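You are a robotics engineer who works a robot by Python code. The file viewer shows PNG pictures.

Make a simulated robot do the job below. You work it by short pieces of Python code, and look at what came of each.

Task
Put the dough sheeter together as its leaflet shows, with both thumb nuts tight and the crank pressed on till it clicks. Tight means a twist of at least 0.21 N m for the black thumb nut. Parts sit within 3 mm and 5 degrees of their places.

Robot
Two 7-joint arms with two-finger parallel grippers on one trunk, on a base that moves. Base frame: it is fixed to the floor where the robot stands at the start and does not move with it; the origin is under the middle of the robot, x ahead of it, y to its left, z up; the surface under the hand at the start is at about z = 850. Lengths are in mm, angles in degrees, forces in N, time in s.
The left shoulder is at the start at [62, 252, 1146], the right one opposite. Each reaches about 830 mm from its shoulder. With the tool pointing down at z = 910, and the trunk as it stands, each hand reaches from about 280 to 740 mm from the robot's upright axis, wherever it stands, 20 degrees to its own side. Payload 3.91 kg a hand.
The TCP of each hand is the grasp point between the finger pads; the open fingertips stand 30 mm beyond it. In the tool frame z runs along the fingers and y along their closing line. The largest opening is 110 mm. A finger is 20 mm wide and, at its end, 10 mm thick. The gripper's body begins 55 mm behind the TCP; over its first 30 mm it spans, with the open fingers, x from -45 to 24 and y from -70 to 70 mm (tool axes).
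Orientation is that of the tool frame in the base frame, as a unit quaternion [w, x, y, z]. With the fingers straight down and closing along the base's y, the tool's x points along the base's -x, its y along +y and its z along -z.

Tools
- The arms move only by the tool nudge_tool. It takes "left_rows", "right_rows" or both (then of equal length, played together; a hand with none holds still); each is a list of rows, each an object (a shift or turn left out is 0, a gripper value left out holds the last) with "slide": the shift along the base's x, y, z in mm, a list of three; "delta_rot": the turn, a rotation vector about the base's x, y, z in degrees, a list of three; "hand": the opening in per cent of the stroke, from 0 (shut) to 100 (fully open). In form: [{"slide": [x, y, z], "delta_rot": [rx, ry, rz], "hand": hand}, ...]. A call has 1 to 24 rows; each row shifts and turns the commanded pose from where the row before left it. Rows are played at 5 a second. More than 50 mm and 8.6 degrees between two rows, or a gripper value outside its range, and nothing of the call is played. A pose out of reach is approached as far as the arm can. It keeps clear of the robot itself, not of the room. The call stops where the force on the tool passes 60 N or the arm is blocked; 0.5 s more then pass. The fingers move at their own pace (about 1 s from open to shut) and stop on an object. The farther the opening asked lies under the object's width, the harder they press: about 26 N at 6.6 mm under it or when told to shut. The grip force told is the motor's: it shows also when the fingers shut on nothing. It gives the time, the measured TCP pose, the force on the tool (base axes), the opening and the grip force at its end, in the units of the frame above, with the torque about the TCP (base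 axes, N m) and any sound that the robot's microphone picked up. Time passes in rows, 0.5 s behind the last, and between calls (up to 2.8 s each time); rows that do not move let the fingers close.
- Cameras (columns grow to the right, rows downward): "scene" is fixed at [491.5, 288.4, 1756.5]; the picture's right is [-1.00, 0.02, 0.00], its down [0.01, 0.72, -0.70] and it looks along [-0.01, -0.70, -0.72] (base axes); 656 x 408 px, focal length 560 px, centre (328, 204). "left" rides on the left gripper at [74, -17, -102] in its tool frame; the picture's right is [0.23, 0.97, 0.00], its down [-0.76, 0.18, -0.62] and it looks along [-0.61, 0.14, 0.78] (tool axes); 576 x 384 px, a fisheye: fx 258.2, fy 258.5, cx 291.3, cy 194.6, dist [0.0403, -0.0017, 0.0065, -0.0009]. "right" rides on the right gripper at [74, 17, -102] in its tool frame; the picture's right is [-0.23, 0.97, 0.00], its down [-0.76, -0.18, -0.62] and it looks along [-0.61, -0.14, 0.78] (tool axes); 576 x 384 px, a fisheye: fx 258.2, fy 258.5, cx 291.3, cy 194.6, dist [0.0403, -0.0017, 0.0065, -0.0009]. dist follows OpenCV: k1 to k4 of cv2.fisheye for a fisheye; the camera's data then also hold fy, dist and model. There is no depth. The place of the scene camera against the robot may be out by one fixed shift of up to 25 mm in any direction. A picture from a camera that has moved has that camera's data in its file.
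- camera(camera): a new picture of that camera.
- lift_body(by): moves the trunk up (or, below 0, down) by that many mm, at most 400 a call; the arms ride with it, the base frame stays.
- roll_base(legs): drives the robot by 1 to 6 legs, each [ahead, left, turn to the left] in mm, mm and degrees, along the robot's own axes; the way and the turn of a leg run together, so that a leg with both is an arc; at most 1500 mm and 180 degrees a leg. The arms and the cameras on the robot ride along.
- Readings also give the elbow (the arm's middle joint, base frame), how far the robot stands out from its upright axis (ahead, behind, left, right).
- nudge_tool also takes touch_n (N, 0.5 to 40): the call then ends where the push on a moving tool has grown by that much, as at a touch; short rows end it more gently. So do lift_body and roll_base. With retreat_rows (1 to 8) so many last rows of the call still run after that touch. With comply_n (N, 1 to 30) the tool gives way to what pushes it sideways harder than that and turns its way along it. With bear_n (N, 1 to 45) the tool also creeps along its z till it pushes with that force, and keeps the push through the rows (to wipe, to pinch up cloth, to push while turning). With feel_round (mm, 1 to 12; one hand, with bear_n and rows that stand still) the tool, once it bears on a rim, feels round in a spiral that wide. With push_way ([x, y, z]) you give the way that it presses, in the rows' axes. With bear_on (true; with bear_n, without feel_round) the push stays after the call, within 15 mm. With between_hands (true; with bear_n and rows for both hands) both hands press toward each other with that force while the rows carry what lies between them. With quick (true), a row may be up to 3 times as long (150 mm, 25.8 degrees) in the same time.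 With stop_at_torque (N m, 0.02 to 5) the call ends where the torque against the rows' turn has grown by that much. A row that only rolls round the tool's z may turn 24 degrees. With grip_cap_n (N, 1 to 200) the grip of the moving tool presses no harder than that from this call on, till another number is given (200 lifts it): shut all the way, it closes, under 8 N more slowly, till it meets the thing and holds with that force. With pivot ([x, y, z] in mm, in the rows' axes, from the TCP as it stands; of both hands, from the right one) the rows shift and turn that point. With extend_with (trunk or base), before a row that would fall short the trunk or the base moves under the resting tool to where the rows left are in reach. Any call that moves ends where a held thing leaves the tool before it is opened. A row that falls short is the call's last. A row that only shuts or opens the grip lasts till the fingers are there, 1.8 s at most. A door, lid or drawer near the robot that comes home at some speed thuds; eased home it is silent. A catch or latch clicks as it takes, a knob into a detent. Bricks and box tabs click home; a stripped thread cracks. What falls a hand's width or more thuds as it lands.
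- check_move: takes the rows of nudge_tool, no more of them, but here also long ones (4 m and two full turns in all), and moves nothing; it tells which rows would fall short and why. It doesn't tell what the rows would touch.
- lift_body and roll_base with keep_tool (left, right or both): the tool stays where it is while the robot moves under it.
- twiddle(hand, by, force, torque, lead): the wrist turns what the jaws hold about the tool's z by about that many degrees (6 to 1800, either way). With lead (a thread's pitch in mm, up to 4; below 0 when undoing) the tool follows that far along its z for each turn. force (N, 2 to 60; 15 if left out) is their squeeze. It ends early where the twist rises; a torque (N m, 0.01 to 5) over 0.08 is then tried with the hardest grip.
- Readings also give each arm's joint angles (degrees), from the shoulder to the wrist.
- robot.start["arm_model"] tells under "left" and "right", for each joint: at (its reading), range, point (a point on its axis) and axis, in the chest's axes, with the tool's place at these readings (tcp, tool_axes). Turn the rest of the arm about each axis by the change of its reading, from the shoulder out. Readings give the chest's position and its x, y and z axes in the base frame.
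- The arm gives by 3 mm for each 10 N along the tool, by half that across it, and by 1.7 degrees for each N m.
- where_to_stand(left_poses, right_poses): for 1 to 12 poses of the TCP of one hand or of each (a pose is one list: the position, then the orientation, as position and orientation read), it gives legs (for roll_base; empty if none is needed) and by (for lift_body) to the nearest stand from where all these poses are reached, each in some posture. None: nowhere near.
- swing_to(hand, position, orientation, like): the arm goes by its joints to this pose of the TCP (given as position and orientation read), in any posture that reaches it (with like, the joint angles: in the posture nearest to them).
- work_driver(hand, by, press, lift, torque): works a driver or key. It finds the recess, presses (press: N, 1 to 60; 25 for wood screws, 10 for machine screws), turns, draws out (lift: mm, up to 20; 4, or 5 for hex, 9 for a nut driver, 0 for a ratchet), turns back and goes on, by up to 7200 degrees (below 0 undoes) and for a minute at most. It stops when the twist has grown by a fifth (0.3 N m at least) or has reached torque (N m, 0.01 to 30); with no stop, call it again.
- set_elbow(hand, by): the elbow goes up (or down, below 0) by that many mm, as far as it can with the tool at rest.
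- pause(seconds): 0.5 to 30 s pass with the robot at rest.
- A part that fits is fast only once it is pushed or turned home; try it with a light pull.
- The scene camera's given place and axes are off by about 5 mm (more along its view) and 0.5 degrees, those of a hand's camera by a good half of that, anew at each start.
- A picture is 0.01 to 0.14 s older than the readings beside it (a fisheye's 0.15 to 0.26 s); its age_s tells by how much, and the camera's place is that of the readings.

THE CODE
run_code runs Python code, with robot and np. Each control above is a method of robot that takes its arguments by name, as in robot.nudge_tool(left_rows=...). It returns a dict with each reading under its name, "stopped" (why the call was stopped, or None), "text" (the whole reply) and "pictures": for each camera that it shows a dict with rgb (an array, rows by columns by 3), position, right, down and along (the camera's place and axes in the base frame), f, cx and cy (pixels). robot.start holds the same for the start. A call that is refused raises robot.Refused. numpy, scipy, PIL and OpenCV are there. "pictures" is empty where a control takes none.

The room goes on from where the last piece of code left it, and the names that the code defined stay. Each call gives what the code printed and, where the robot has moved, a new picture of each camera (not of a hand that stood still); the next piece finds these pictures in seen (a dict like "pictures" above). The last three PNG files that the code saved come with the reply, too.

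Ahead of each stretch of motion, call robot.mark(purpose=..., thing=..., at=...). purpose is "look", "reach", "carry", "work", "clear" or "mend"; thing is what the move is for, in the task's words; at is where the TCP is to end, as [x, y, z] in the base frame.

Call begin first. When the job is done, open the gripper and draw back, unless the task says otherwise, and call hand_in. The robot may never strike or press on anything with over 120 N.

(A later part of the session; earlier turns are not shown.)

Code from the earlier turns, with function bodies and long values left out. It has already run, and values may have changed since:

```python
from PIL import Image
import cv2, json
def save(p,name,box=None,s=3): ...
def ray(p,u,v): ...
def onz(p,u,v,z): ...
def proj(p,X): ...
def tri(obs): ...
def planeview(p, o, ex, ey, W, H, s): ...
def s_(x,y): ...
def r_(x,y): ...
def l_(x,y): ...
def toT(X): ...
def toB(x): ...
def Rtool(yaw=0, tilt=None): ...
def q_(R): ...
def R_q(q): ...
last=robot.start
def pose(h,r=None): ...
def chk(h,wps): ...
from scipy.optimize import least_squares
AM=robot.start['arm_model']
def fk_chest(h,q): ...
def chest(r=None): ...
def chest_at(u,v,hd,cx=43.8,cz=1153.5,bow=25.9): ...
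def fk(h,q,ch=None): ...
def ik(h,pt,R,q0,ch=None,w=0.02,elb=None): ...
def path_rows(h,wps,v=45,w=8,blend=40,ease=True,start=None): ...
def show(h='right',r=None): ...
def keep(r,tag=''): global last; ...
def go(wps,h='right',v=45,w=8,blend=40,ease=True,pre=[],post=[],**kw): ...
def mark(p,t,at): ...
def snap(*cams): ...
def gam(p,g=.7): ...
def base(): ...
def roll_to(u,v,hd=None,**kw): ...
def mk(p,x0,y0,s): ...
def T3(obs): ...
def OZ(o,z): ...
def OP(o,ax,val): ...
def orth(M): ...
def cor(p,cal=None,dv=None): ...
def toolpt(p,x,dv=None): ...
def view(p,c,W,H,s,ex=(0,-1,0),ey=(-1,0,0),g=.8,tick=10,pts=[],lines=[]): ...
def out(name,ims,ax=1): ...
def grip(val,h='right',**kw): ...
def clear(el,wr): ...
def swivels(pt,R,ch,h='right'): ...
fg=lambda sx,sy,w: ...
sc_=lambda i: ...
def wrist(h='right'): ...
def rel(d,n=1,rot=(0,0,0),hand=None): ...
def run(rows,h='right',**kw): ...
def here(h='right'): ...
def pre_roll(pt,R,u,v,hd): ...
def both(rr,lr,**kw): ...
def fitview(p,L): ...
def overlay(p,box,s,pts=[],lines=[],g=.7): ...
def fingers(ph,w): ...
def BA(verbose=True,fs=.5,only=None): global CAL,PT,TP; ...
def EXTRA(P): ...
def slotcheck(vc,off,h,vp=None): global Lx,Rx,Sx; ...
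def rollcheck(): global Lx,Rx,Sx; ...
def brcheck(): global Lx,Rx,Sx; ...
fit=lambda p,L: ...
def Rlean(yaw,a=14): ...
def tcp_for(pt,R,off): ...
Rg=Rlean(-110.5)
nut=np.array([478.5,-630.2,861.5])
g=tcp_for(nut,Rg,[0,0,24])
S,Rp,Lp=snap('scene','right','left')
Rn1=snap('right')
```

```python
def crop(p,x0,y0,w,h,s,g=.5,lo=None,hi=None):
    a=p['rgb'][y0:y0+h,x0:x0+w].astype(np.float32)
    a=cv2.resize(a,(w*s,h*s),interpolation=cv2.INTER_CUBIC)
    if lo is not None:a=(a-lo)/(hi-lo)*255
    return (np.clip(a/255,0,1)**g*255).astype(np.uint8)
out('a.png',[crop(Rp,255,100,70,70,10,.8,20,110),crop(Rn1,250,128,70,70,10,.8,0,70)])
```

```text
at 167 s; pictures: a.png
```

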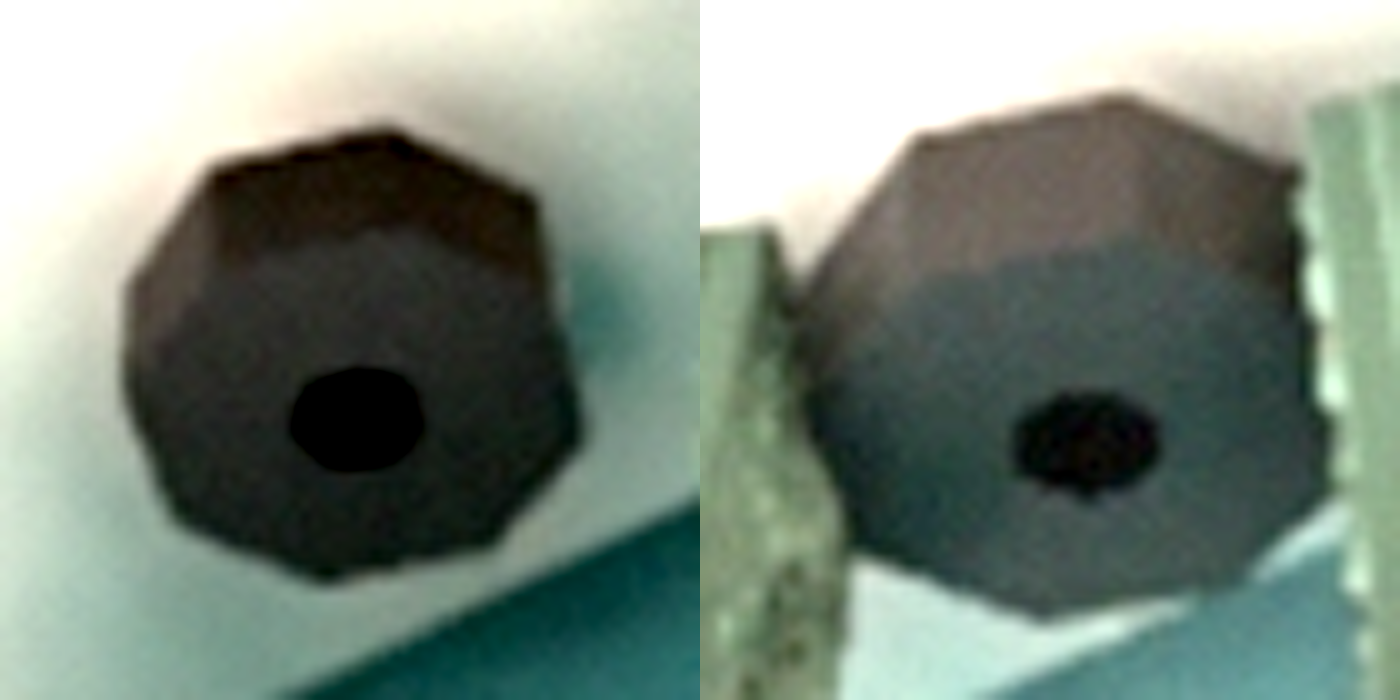

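```python
a=mk(Rp,255,100,10);b=mk(Rn1,250,128,10)
# vertex k at angle ang0+45k (bench), k=0 pointing +v
obsA=[(0,1,a(210,165)),(-1,1,a(392,125)),(-2,1,a(538,198)),(1,1,a(122,290)),(0,0,a(218,272)),(-1,0,a(408,230)),(-3,0,a(586,442)),(4,0,a(495,548)),(3,0,a(322,588)),(2,0,a(170,522)),(None,0,a(357,419))]
obsB=[(0,1,b(212,135)),(-1,1,b(428,92)),(-2,1,b(598,172)),(0,0,b(212,285)),(-1,0,b(440,240)),(3,0,b(340,622)),(4,0,b(545,582)),(None,0,b(387,442))]
def vtx(x,k,low,sh=0):
    c=np.array([x[0],x[1],x[2]])+sh*toT(Rg.apply([0,1,0]))
    if k is None:return c
    an=np.radians(x[4]+45*k);return c+[x[3]*np.cos(an),x[3]*np.sin(an),-low*x[5]]
for AF in [None,28,29,30,31]:
    def f(x):
        e=[proj(cor(o[0]),vtx(x,k,l))-o[1:] for k,l,o in obsA]+[proj(cor(o[0]),vtx(x,k,l,x[6]))-o[1:] for k,l,o in obsB]
        if AF:e.append([100*(x[3]*2*np.cos(np.pi/8)-AF)])
        return np.concatenate(e)
    s=least_squares(f,[478,-630,866,15,90,10,0]);x=s.x
    print(AF,x.round(2),'AF',(x[3]*2*np.cos(np.pi/8)).round(2),'rms',np.sqrt((s.fun**2).mean()).round(2),'tool',Rn1['R'].inv().apply(toB(vtx(x,None,0,x[6]))-Rn1['tcp']).round(1))
for AF in [28,29,30,31]:
    def f(x):
        e=[proj(cor(o[0]),vtx(x,k,l))-o[1:] for k,l,o in obsB]
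        e.append([100*(x[3]*2*np.cos(np.pi/8)-AF)])
        return np.concatenate(e)
    s=least_squares(f,[478,-630,866,15,90,10]);x=s.x
    print('B',AF,x.round(2),'rms',np.sqrt((s.fun**2).mean()).round(2),'tool',Rn1['R'].inv().apply(toB(vtx(x,None,0))-Rn1['tcp']).round(1))
```

```text
None [ 483.86 -620.77  879.38   13.71   92.02   10.32    3.15] AF 25.33 rms 0.32 tool [6.1 2.5 5.1]
28 [ 480.38 -627.07  871.9    15.15   91.88   10.75    2.72] AF 28.0 rms 0.81 tool [ 0.9  1.1 14.1]
29 [ 479.01 -629.54  868.97   15.69   91.83   10.94    2.56] AF 29.0 rms 1.05 tool [-1.1  0.5 17.6]
30 [ 477.62 -632.05  865.98   16.24   91.79   11.14    2.39] AF 30.0 rms 1.28 tool [-3.1 -0.  21.2]
31 [ 476.21 -634.61  862.93   16.78   91.74   11.35    2.22] AF 31.0 rms 1.5 tool [-5.2 -0.6 24.8]
B 28 [ 481.11 -631.22  869.19   15.15   92.01   11.69] rms 0.28 tool [-1.9  0.5 17.6]
B 29 [ 479.2  -634.34  865.78   15.69   92.01   12.11] rms 0.28 tool [-4.6 -0.2 21.7]
B 30 [ 477.29 -637.47  862.37   16.24   92.01   12.53] rms 0.28 tool [-7.3 -0.8 25.9]
B 31 [ 475.38 -640.59  858.96   16.78   92.01   12.94] rms 0.28 tool [-10.   -1.5  30.1]
at 167 s; pictures: none, as the robot has not moved
```

```python
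print(cor(Lp)['position'],cor(S)['position'])
q0=np.array(last['right_joints'] if 'right_joints' in last else [v for k,v in last.items() if 'right' in k and 'joint' in k and 'allow' not in k][0])
print([k for k in last])
SL=np.array([554.6,130.0,1071])
for yaw in [-110.5,-60,-20,20]:
    R=Rlean(yaw);hv=tcp_for(SL+[0,0,22],R,[-4,0,36])
    up=here()-toT(Rg.apply([0,0,50]))
    wps=[(up,Rg),((520,-500,1040),Rg),((570,-230,1145),Rlean((yaw-110.5)/2)),(hv+[0,-40,15],R),(hv,R)]
    rows=path_rows('right',wps,v=49,w=8.4,blend=80)
    print(yaw,len(rows),hv.round(0))
    rows=path_rows('right',wps,v=70,w=12,blend=80)
    c=robot.check_move(right_rows=rows);print(c['text'])
```

```text
[ 413.35  403.33 1256.39] [ 364.55  422.39 1740.2 ]
['stopped', 'text', 't', 'left_position', 'left_orientation', 'left_wrist_force', 'left_mean force', 'left_ft_torque', 'left_gripper_width', 'left_gripper_force', 'left_joint angles', 'left_elbow', 'right_position', 'right_orientation', 'right_wrist_force', 'right_mean force', 'right_ft_torque', 'right_gripper_width', 'right_gripper_force', 'right_joint angles', 'right_elbow', "right joints allow a turn about the tool's z of", 'trunk travel left (down, up)', 'robot x, y, heading', 'stands out', 'chest position', 'chest axes', 'pictures']
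-110.5 20 [ 559.  142. 1127.]
right hand would fall short: row 10, 11, 12, 13, 14, 15 (row 10: joint 2 at its end (1 is at the shoulder); short by 15.0 mm and 0.0 degrees; the last pose is in reach with the trunk moved by 50.0 mm; with extend_with the robot looks for a place from which the rows are in reach)
-60 20 [ 548.  141. 1127.]
right hand would fall short: row 10, 11, 12, 13, 14, 15 (row 10: joint 2 at its end (1 is at the shoulder); short by 9.0 mm and 1.0 degrees; another posture of the arm reaches the last pose; with extend_with the robot looks for a place from which the rows are in reach)
-20 20 [ 543.  134. 1127.]
every row is in reach
20 23 [ 543.  126. 1127.]
every row is in reach
at 167 s; pictures: scene
```

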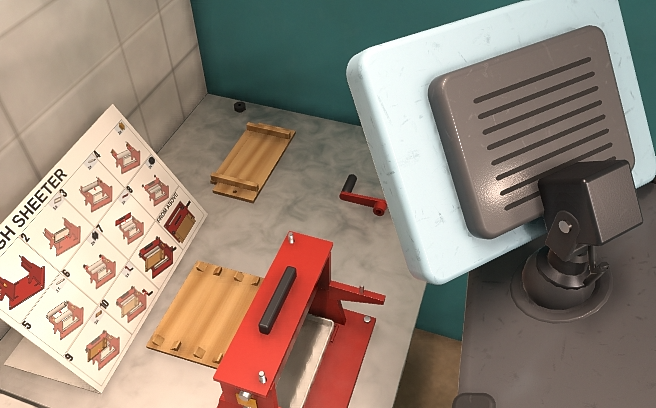

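```python
print(last['trunk travel left (down, up)'],toT(last['chest position']),last['chest axes']);print(AM['right']['range'],AM['left']['range']);show('left')
ch=chest_at(138,7.2,5.2)
off=np.array([-4,0,36.])
for yaw0 in (25,):
  q=q0.copy()
  wps=[(up,Rg),((520,-500,1040),Rg),((570,-230,1145),Rlean((yaw0-110.5)/2))]
  for p,R in wps:q,e,el,wr=ik('right',p,R,q,ch);print(q.round(),round(e,1),el.round())
  for yaw in range(yaw0,yaw0-181,-30):
    R=Rlean(yaw);p=tcp_for(SL+[0,0,-5],R,off)
    q,e,el,wr=ik('right',p,R,q,ch);print(yaw,q.round(),round(e,1),el.round())
  q,e,el,wr=ik('right',SL+[0,0,25],Rtool(0),q,ch);print('up',q.round(),round(e,1),el.round())
ql=np.array(last['left_joint angles'])
for yaw in (0,45,90):
    q,e,el,wr=ik('left',SL+[0,0,25],Rtool(yaw),ql,ch);print('L',yaw,q.round(),round(e,1),el.round())
SR=np.array([606,-102,1071.])
for st in [(138,7.2,5.2),(200,-50,12),(247,-83,20)]:
  q=q0.copy()
  for p,R in wps:q,e,el,wr=ik('right',p,R,q,ch)
  q,e,el,wr=ik('right',SR+[0,0,25],Rtool(-60),q,chest_at(*st));print('R',st,q.round(),round(e,1),el.round())
```

```text
[-406.0, 109.0] [ 180.11   10.96 1151.7 ] [[0.867, -0.2316, -0.4411], [0.2581, 0.9661, 0.0], [0.4262, -0.1139, 0.8974]]
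[[-66.0, 170.0], [-23.0, 147.0], [-147.0, 147.0], [2.0, 144.0], [-164.0, 164.0], [-115.0, 115.0], [-172.0, 172.0]] [[-66.0, 170.0], [-23.0, 147.0], [-147.0, 147.0], [2.0, 144.0], [-164.0, 164.0], [-115.0, 115.0], [-172.0, 172.0]]
[left] t=166.5 tcp [ 480.5  348.9 1170.2] yaw 7.1 z [0.001, -0.704, -0.71] F [ 0.2  0.7 -1. ] T [-0.01 -0.    0.03] w 110.1 g 0.0 
   elbow [ 228.  592. 1161.] q [122.4, 80.5, -67.3, 112.0, -39.6, 90.1, -136.3] base [138.    7.2] 5.2 stopped: None
    ['left_mean force: [0.07, -0.09, 0.15]', 'right_mean force: [-0.17, 0.3, -0.09]', "right joints allow a turn about the tool's z of: [240.0, -100.0]"]
[ 130.  106. -105.  105. -107.   96.  -65.] 0.0 [ 194. -570. 1123.]
[114.  94. -74. 116. -94. 113. -45.] 0.1 [ 258. -570. 1153.]
[138.  55. -80. 121. -77. 113. -65.] 0.0 [ 442. -475. 1229.]
25 [ 131.    3.  -81.   98.  -87.   94. -104.] 0.0 [ 541. -197. 1236.]
-5 [134.  -2. -84.  93. -85.  98. -75.] 0.0 [ 532. -170. 1251.]
-35 [136.  -6. -86.  85. -81. 102. -48.] 0.0 [ 522. -144. 1258.]
-65 [137. -10. -89.  77. -75. 105. -23.] 0.0 [ 515. -124. 1260.]
-95 [137. -12. -91.  69. -69. 107.   1.] 0.0 [ 511. -115. 1259.]
-125 [137. -11. -92.  65. -62. 105.  27.] 0.0 [ 514. -120. 1258.]
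-155 [137.  -7. -95.  67. -56. 100.  55.] 0.0 [ 519. -140. 1262.]
up [131.  -1. -83.  84. -76.  98. -88.] 0.0 [ 538. -174. 1234.]
L 0 [ 135.   28.  -87.  108.  -71.   96. -104.] 0.0 [ 455.  419. 1246.]
L 45 [139.  28. -92. 108. -68.  92. -60.] 0.0 [ 448.  419. 1262.]
L 90 [143.  28. -97. 108. -65.  88. -17.] 0.0 [ 439.  416. 1284.]
R (138, 7.2, 5.2) [130.  37. -83. 107. -75. 101. -43.] 0.0 [ 512. -388. 1217.]
R (200, -50, 12) [133.  38. -83. 120. -69.  98. -24.] 0.0 [ 611. -406. 1232.]
R (247, -83, 20) [138.  41. -84. 130. -64.  95.  -8.] 0.0 [ 694. -396. 1249.]
at 167 s; pictures: none, as the robot has not moved
```

```python
R=Rlean(15);hv=tcp_for(SL+[-1.5,1.5,14],R,[-4,0,36])
mark('carry','thumb nut',tcp_for(SL+[0,0,-4],R,[-4,0,36]))
go([(up,Rg),((520,-500,1040),Rlean(-98)),((565,-230,1145),Rlean(-45)),(hv+[0,-30,24],R),(hv,R)],v=49,w=8.4,blend=80)
S,Rn2,Ln2=snap('scene','right','left')
out('a.png',[crop(Rn2,230,100,110,110,7,.7),crop(Ln2,175,60,110,110,7,.7)])
save(gam(S),'b.png',(200,300,360,408),6)
```

```text
[right] t=171.2 tcp [ 541.6  129.1 1119.9] yaw 14.8 z [0.235, 0.061, -0.97] F [0.5 0.5 0.4] T [-0.02  0.03  0.01] w 28.7 g 25.6 
   elbow [ 522. -190. 1276.] q [139.5, 1.2, -85.4, 94.7, -80.4, 91.6, -95.3] base [138.    7.2] 5.2 stopped: None
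    ["right joints allow a turn about the tool's z of: [280.0, -70.0]"]
at 171 s; pictures: scene, right, a.png, b.png
```

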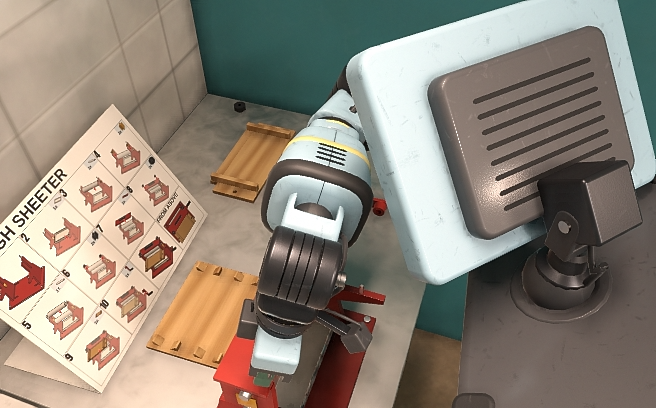

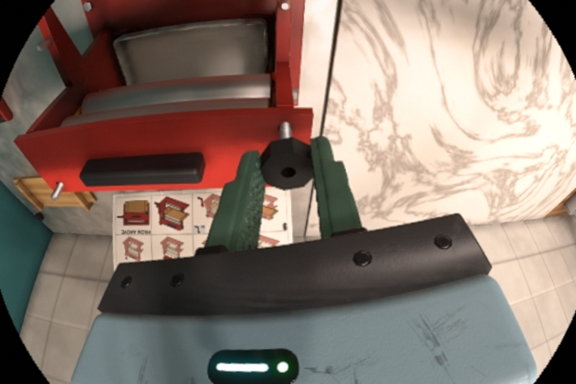

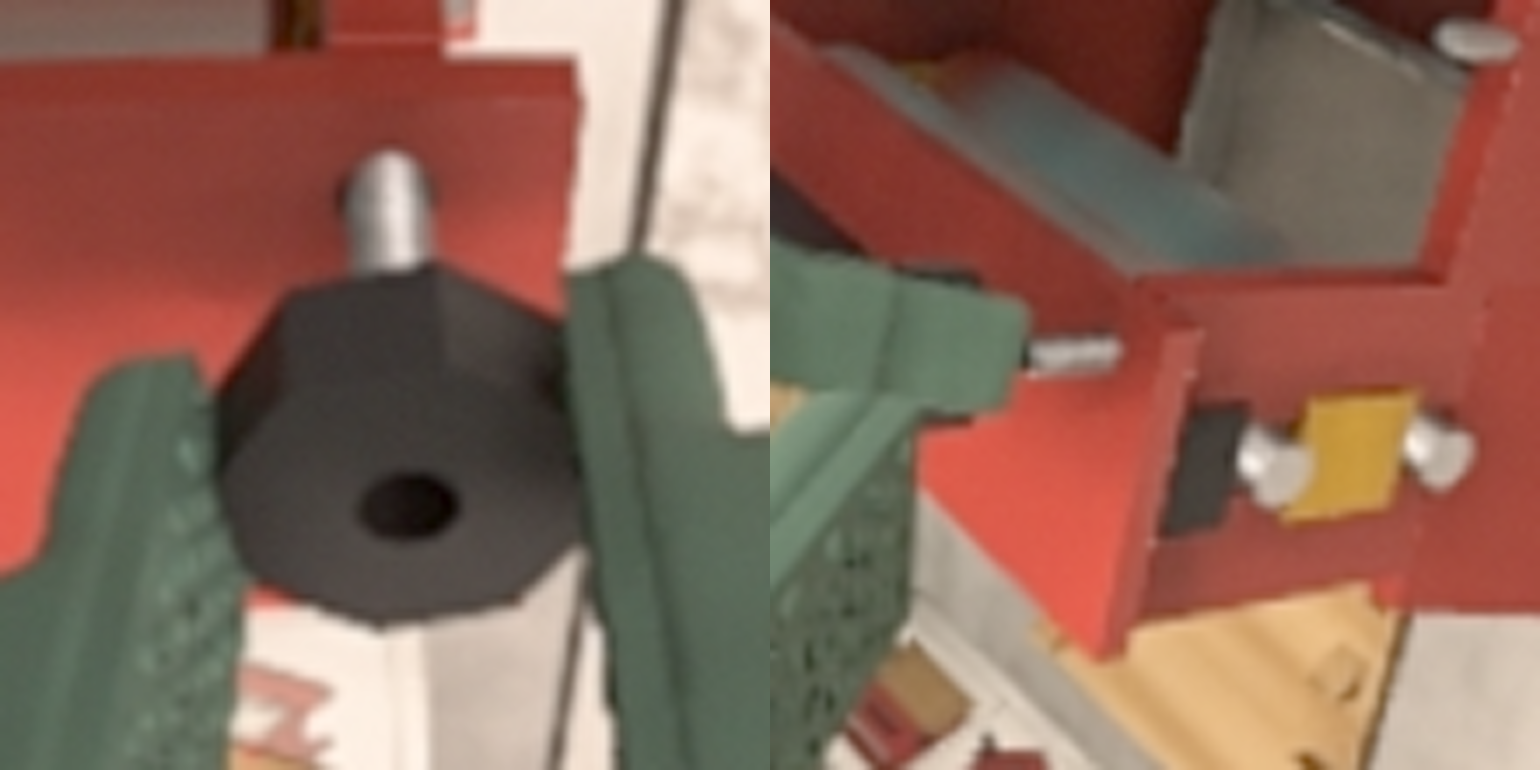

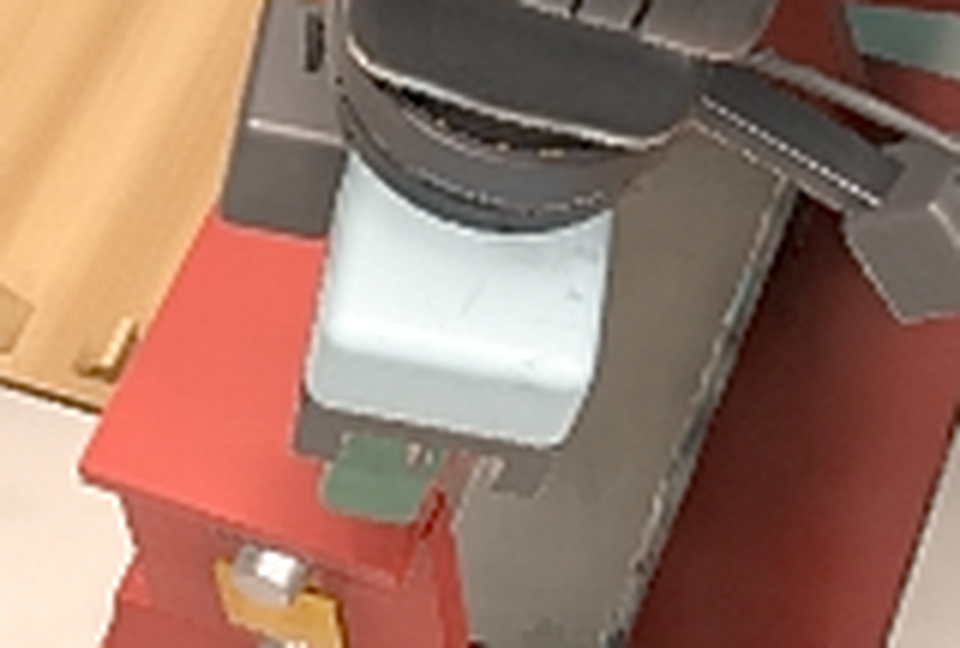

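```python
def side(p,c,W=60,H=70,s=12,g=.7):
    """view on the upright plane through c that faces the camera; x grows to the camera's right"""
    q=cor(p);q['rgb']=gam(p,g);c=np.array(c,float);d=c-q['position'];d[2]=0;d/=np.linalg.norm(d);ex=np.cross(d,[0,0,1.]);ey=np.array([0,0,-1.])
    im=planeview(q,c-ex*W/2-ey*H/2,ex,ey,W,H,s).copy()
    for a in range(-int(W/10)*5,int(W/10)*5+1,5):
        x=int((a+W/2)*s);cv2.putText(im,'%d'%a,(x-8,12),0,.4,(0,0,255))
        for b in range(0,H,5):cv2.drawMarker(im,(x,b*s),(0,120,255) if a else (0,255,0),cv2.MARKER_CROSS,5,1)
    for b in range(0,H,10):cv2.putText(im,'%d'%(c[2]+H/2-b),(0,b*s+4),0,.4,(0,0,255))
    print(p['cam'],'ex',ex.round(3));return im
out('a.png',[side(Rn2,SL+[0,0,9]),side(Ln2,SL+[0,0,9])])
```

```text
right ex [ 0.06 -1.    0.  ]
left ex [-0.89 -0.46  0.  ]
at 171 s; pictures: a.png
```

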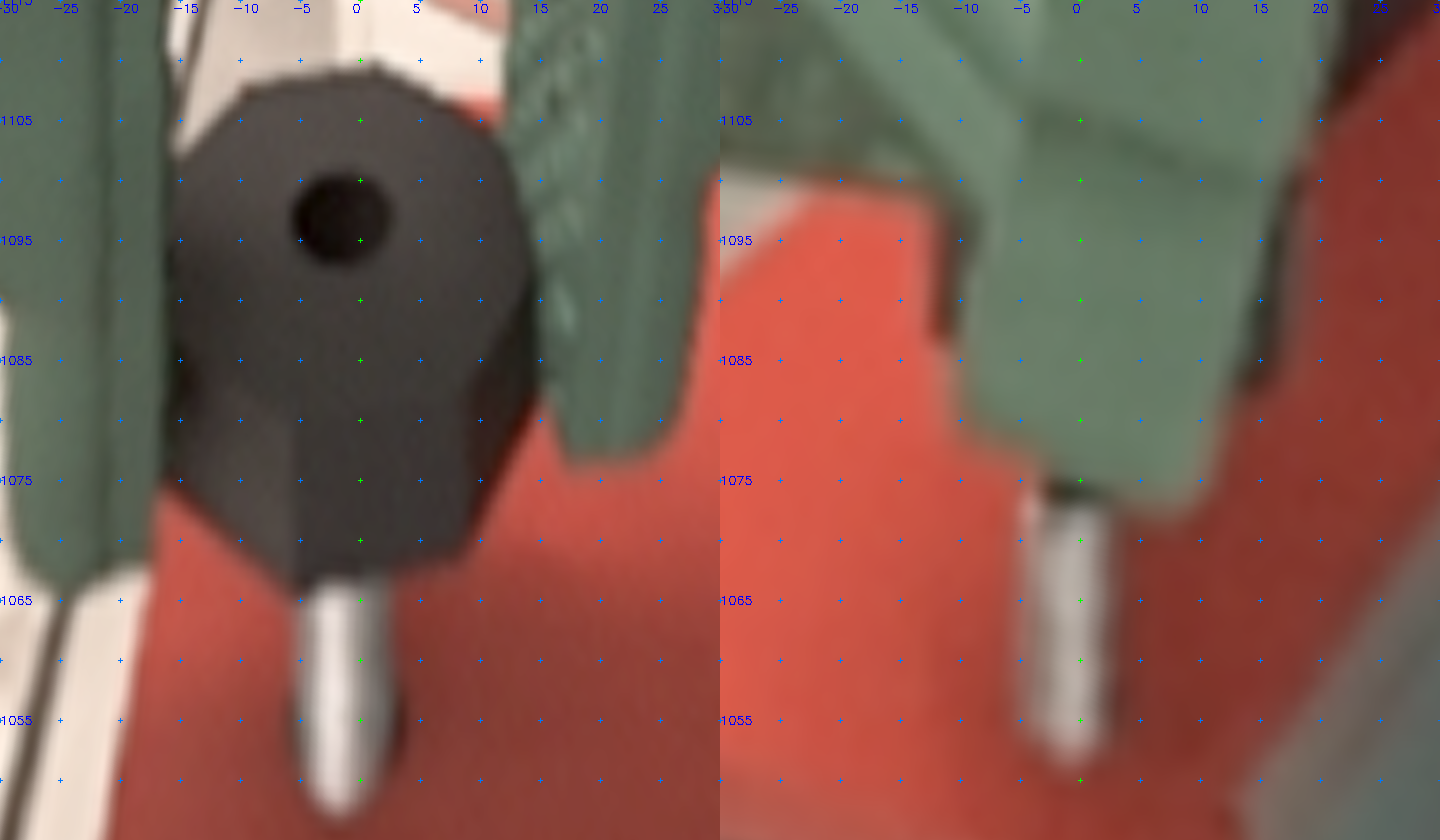

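```python
run(rel([3.7,0,-9],1)+rel([0,0,-5],1)+rel([0,0,-12],5),touch_n=3)
S,Rn3,Ln3=snap('scene','right','left')
out('a.png',[side(Rn3,SL+[0,0,4]),side(Ln3,SL+[0,0,4])])
```

```text
[right] t=172.6 tcp [ 547.   129.1 1109.3] yaw 14.8 z [0.235, 0.061, -0.97] F [-0.7  0.2  0. ] T [0.   0.   0.02] w 28.7 g 26.3 
   elbow [ 526. -190. 1271.] q [138.5, 1.3, -86.2, 94.9, -81.5, 90.9, -95.4] base [137.9   7.2] 5.2 stopped: stopped in row 3 (right hand): the force on the tool changed by as much as was asked; the commanded pose now lies on the row's line, as far along as the tool got
    ["right joints allow a turn about the tool's z of: [280.0, -70.0]", "stopped in row 3 (right hand): the force on the tool changed by as much as was asked; the commanded pose now lies on the row's line, as far along as the tool got"]
right ex [ 0.06 -1.    0.  ]
left ex [-0.89 -0.46  0.  ]
at 173 s; pictures: scene, right, a.png
```

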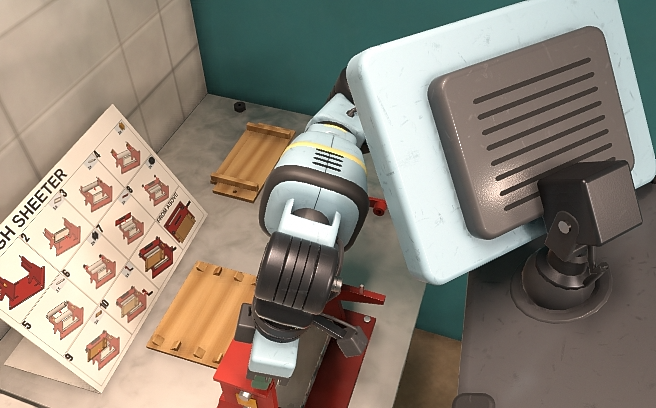

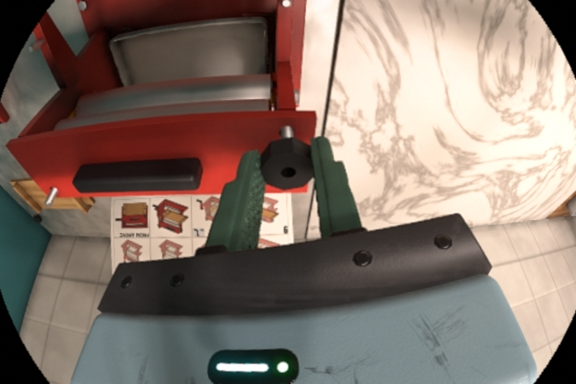

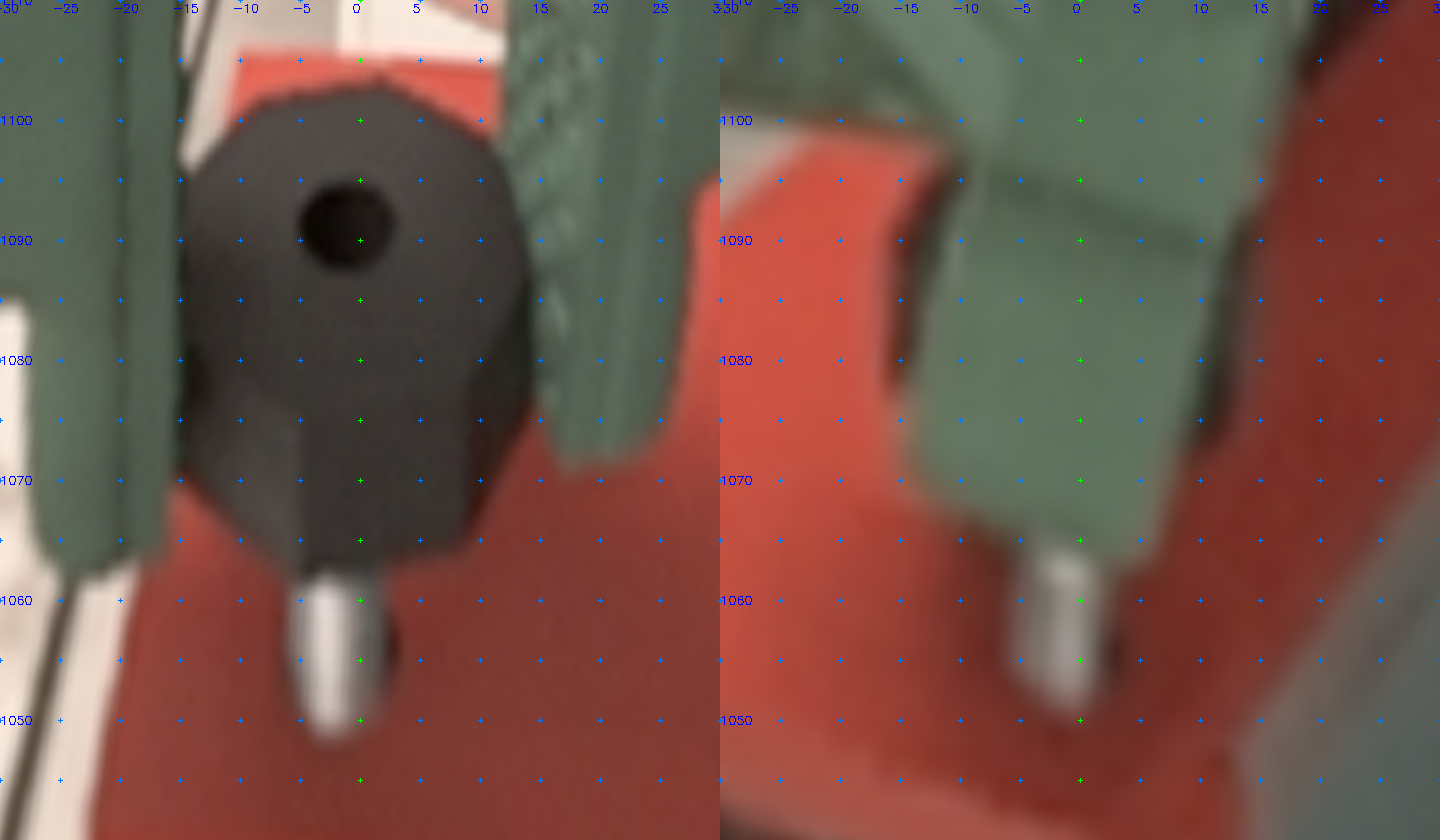

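```python
run(rel([0,1.0,0],1))
run([{}]*3,bear_n=6,feel_round=3,push_way=[0,0,-1])
S,Rn4,Ln4=snap('scene','right','left')
out('a.png',[side(Rn4,SL+[0,0,4]),side(Ln4,SL+[0,0,4])])
```

```text
[right] t=173.0 tcp [ 544.2  129.5 1108.5] yaw 14.8 z [0.237, 0.062, -0.97] F [ 0.9 -0.1  0.9] T [-0.04 -0.    0.  ] w 28.7 g 25.8 
   elbow [ 526. -188. 1273.] q [138.5, 1.2, -86.2, 94.9, -81.5, 90.9, -95.2] base [138.    7.2] 5.2 stopped: None
    ["right joints allow a turn about the tool's z of: [280.0, -70.0]"]
[right] t=175.9 tcp [ 545.7  128.8 1096.8] yaw 14.8 z [0.236, 0.064, -0.97] F [ 0.3  0.2 -0.1] T [-0.02  0.   -0.01] w 28.7 g 26.0 
   elbow [ 528. -189. 1261.] q [137.3, 1.3, -87.1, 95.8, -82.7, 89.9, -94.6] base [138.    7.2] 5.2 stopped: stopped in row 3 (right hand): it sank and bears again, or is held from two sides; the commanded pose is now the measured one
    ['left_mean force: [0.1, -0.06, -0.03]', 'right_mean force: [1.13, -0.38, 2.61]', "right joints allow a turn about the tool's z of: [280.0, -70.0]", 'the right tool went since the first touch: [0.9, -0.3, -11.8]', 'stopped in row 3 (right hand): it sank and bears again, or is held from two sides; the commanded pose is now the measured one']
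right ex [ 0.06 -1.    0.  ]
left ex [-0.89 -0.46  0.  ]
at 176 s; pictures: scene, right, a.png
```

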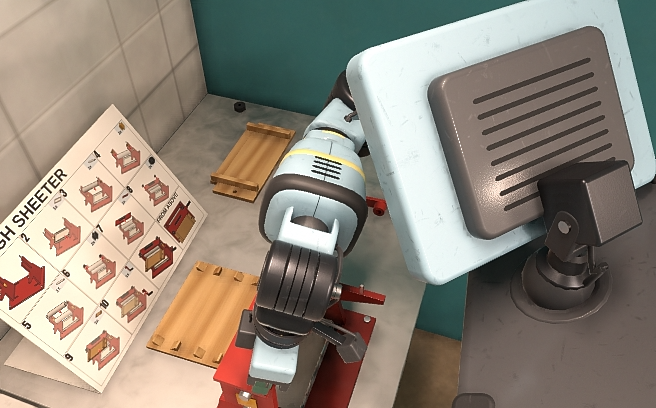

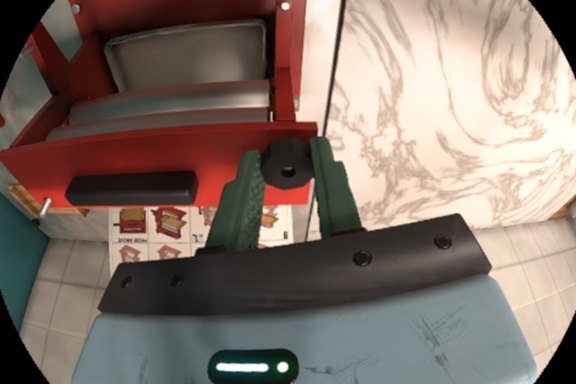

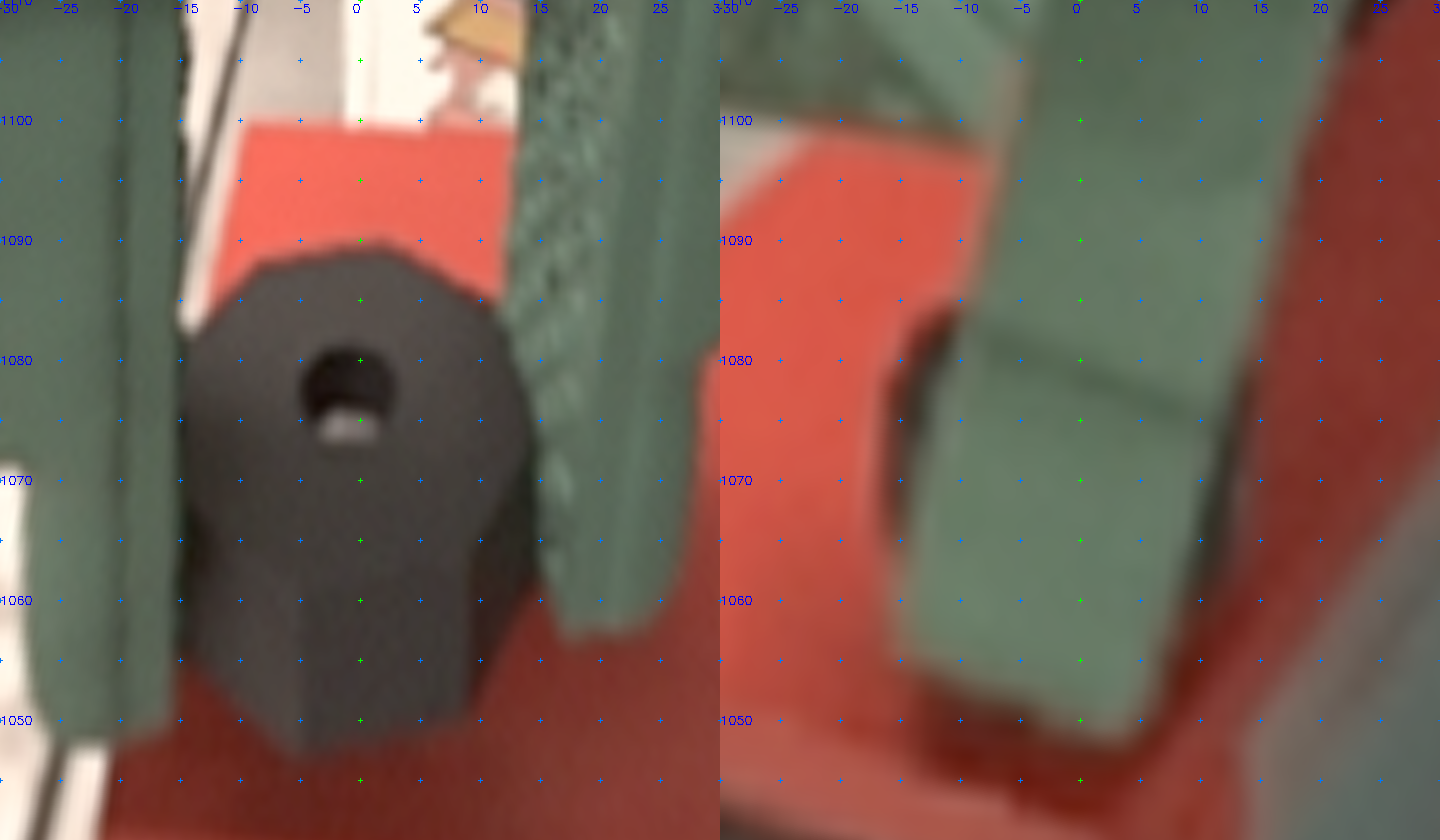

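```python
nt=toolpt(Rn4,[-4.8,-0.1,22]);print(nt)
tw=nt+[0,0,17.5]
mark('work','thumb nut',tw-[0,0,9])
go([(tw,Rtool(14.8),34)],v=10,w=6,pre=[{'hand':34}])
S,Rn5,Ln5=snap('scene','right','left')
out('a.png',[side(Rn5,SL+[0,0,4]),side(Ln5,SL+[0,0,4])])
```

```text
[ 555.38  131.28 1076.64]
[right] t=177.6 tcp [ 555.7  133.1 1094.8] yaw 14.6 z [-0.002, -0.001, -1.0] F [-0.2  0.2  0.3] T [-0.02  0.03 -0.01] w 37.6 g 0.0 
   elbow [ 531. -176. 1244.] q [133.6, -1.4, -85.4, 82.9, -73.1, 96.0, -103.7] base [138.    7.2] 5.2 stopped: None
    ["right joints allow a turn about the tool's z of: [300.0, -70.0]"]
right ex [-0.05 -1.    0.  ]
left ex [-0.89 -0.46  0.  ]
at 178 s; pictures: scene, right, a.png
```

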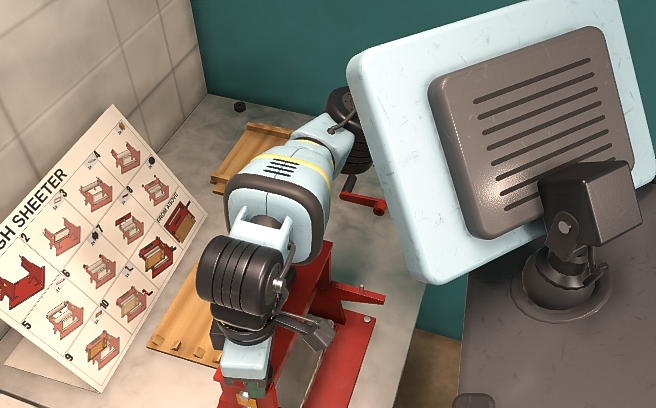

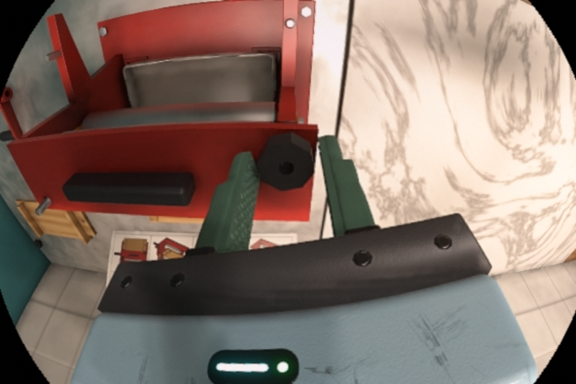

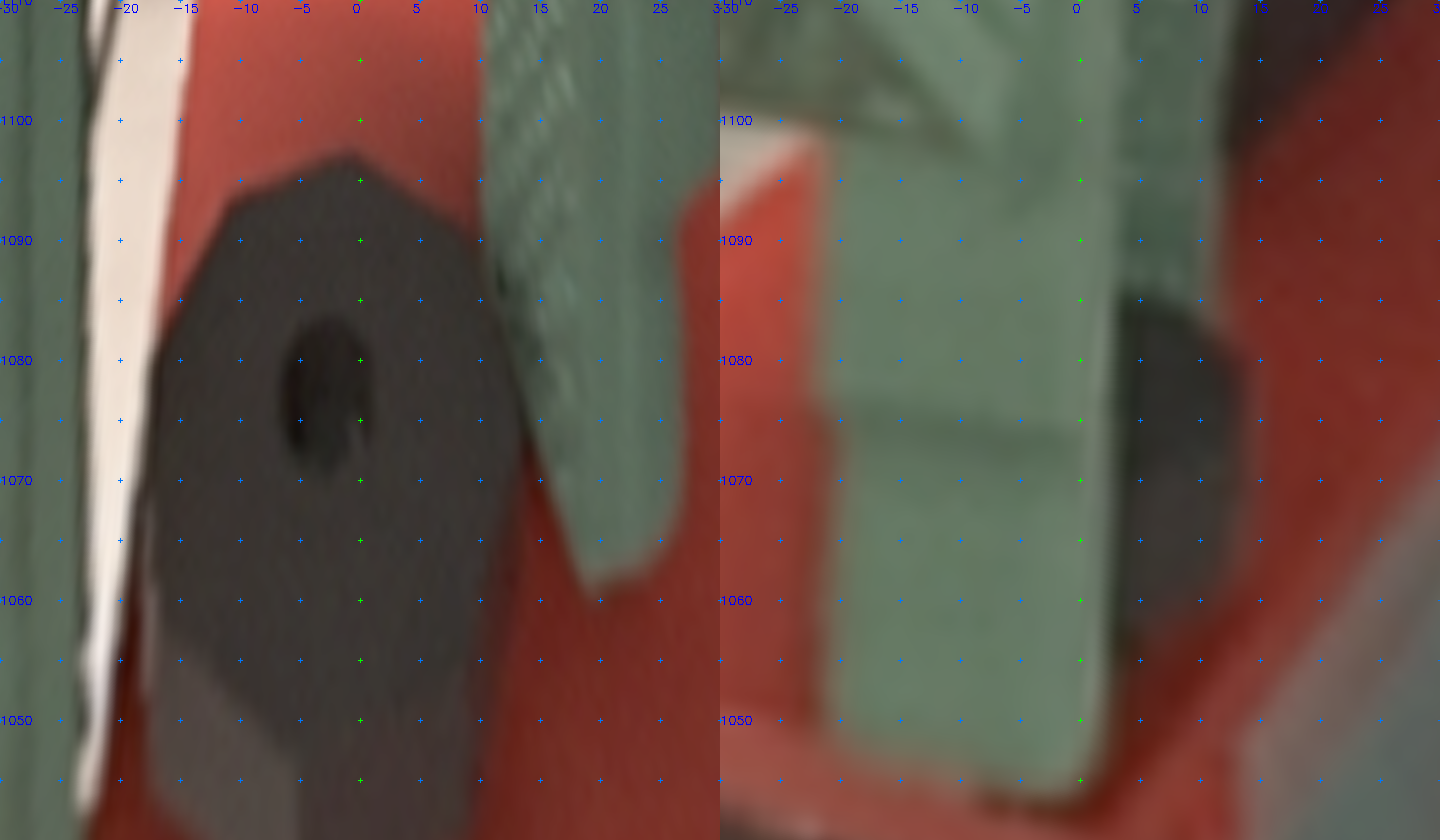

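```python
r=keep(robot.twiddle(hand='right',by=720,force=15,torque=0.3,lead=1.25));show()
S,Rn6,Ln6=snap('scene','right','left')
out('a.png',[side(Rn6,SL+[0,0,4]),side(Ln6,SL+[0,0,4])])
out('b.png',[crop(Rn5,230,100,110,110,7,.6),crop(Rn6,230,100,110,110,7,.6)])
```

```text
[right] t=204.2 tcp [ 553.8  131.1 1092. ] yaw -165.6 z [-0.004, 0.011, -1.0] F [-0.2  0.7 -0.6] T [-0.01  0.04 -0.03] w 44.9 g 0.1 
   elbow [ 532. -177. 1251.] q [135.0, -0.7, -87.9, 84.2, -71.2, 93.0, 76.4] base [138.    7.2] 5.2 stopped: None
    ['left_mean force: [-0.25, -0.25, -0.26]', 'right_mean force: [-0.26, 0.19, 0.13]', 'fingers rolled: 720.0', 'strokes: 5']
right ex [ 0.01  1.   -0.  ]
left ex [-0.89 -0.46  0.  ]
at 204 s; pictures: scene, right, a.png, b.png
```

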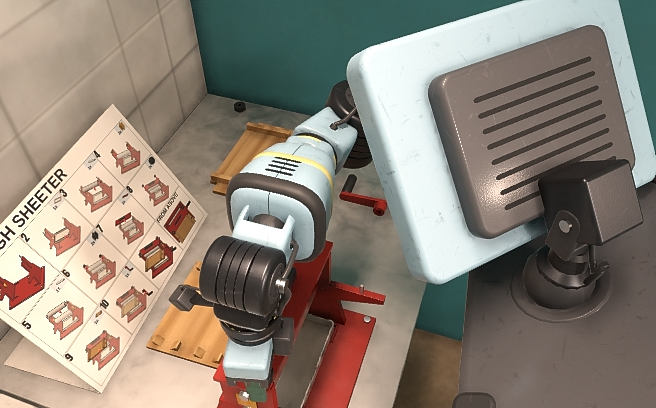

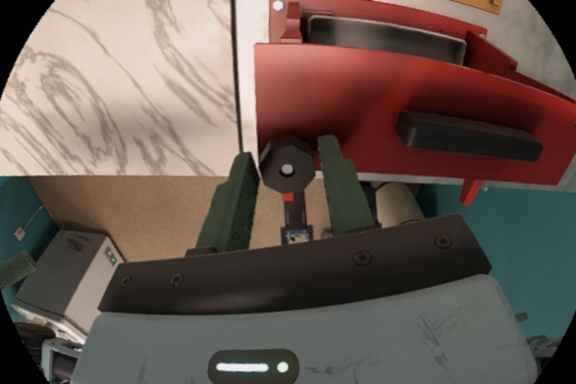

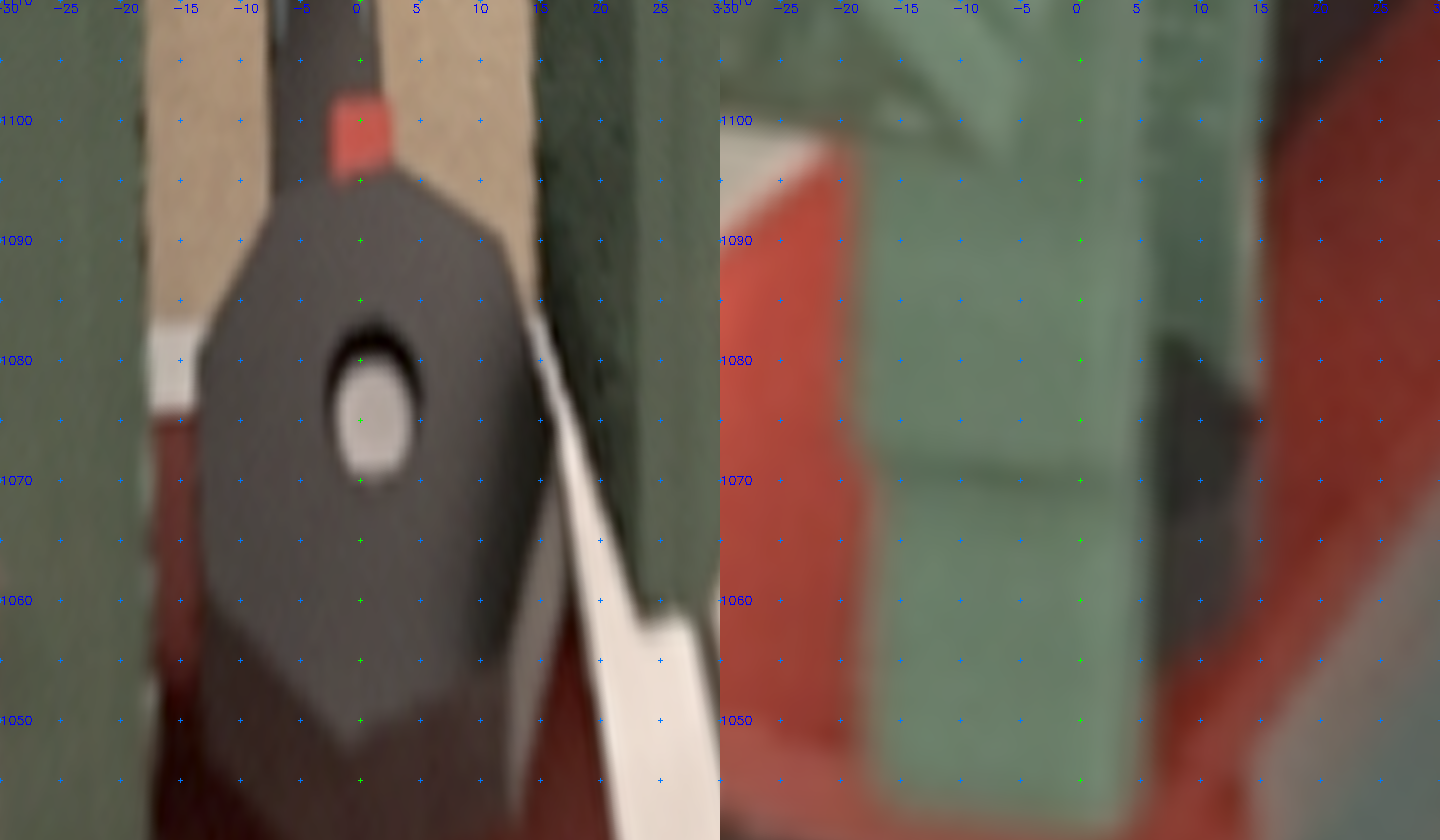

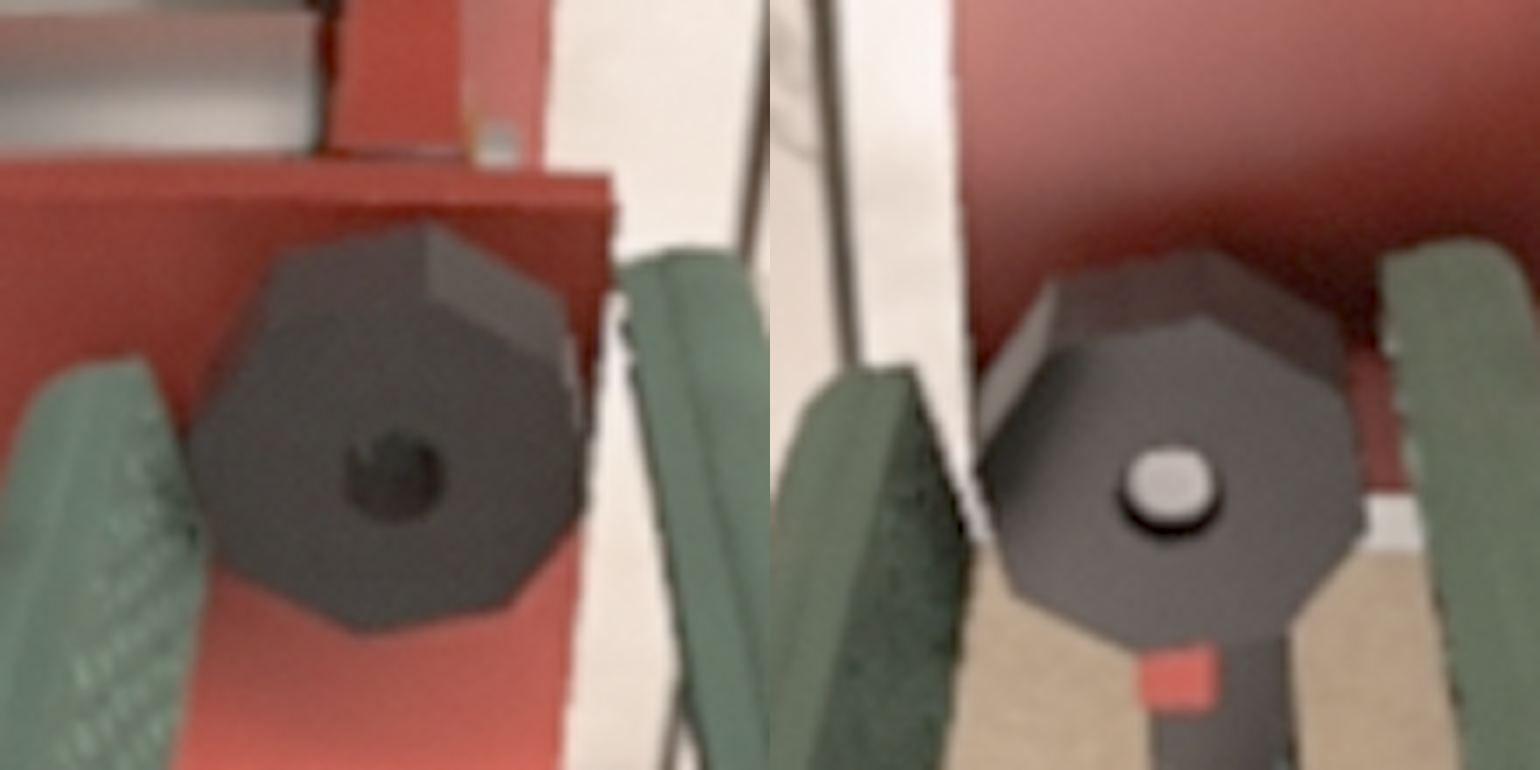

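```python
r=keep(robot.twiddle(hand='right',by=1800,force=15,torque=0.3,lead=1.5));show()
S,Rn7,Ln7=snap('scene','right','left')
out('a.png',[side(Rn7,SL+[0,0,-1]),side(Ln7,SL+[0,0,-1])])
out('b.png',[crop(Rn6,230,100,110,110,7,.6),crop(Rn7,230,100,110,110,7,.6)])
```

```text
[right] t=242.0 tcp [ 553.7  132.1 1088.6] yaw -140.2 z [-0.006, 0.006, -1.0] F [ 0.3  0.1 -0.5] T [0.01 0.03 0.03] w 44.9 g 0.0 
   elbow [ 535. -174. 1234.] q [131.1, -1.2, -83.7, 84.0, -75.2, 96.9, 52.2] base [138.    7.2] 5.2 stopped: the twist at the wrist rose to the torque asked for
    ['left_mean force: [-0.04, -0.11, 0.05]', 'right_mean force: [0.01, 0.38, 0.1]', 'fingers rolled: 749.0', 'strokes: 7', 'stopped: the twist at the wrist rose to the torque asked for']
right ex [-0.44  0.9   0.  ]
left ex [-0.89 -0.46  0.  ]
at 242 s; pictures: scene, right, a.png, b.png
```

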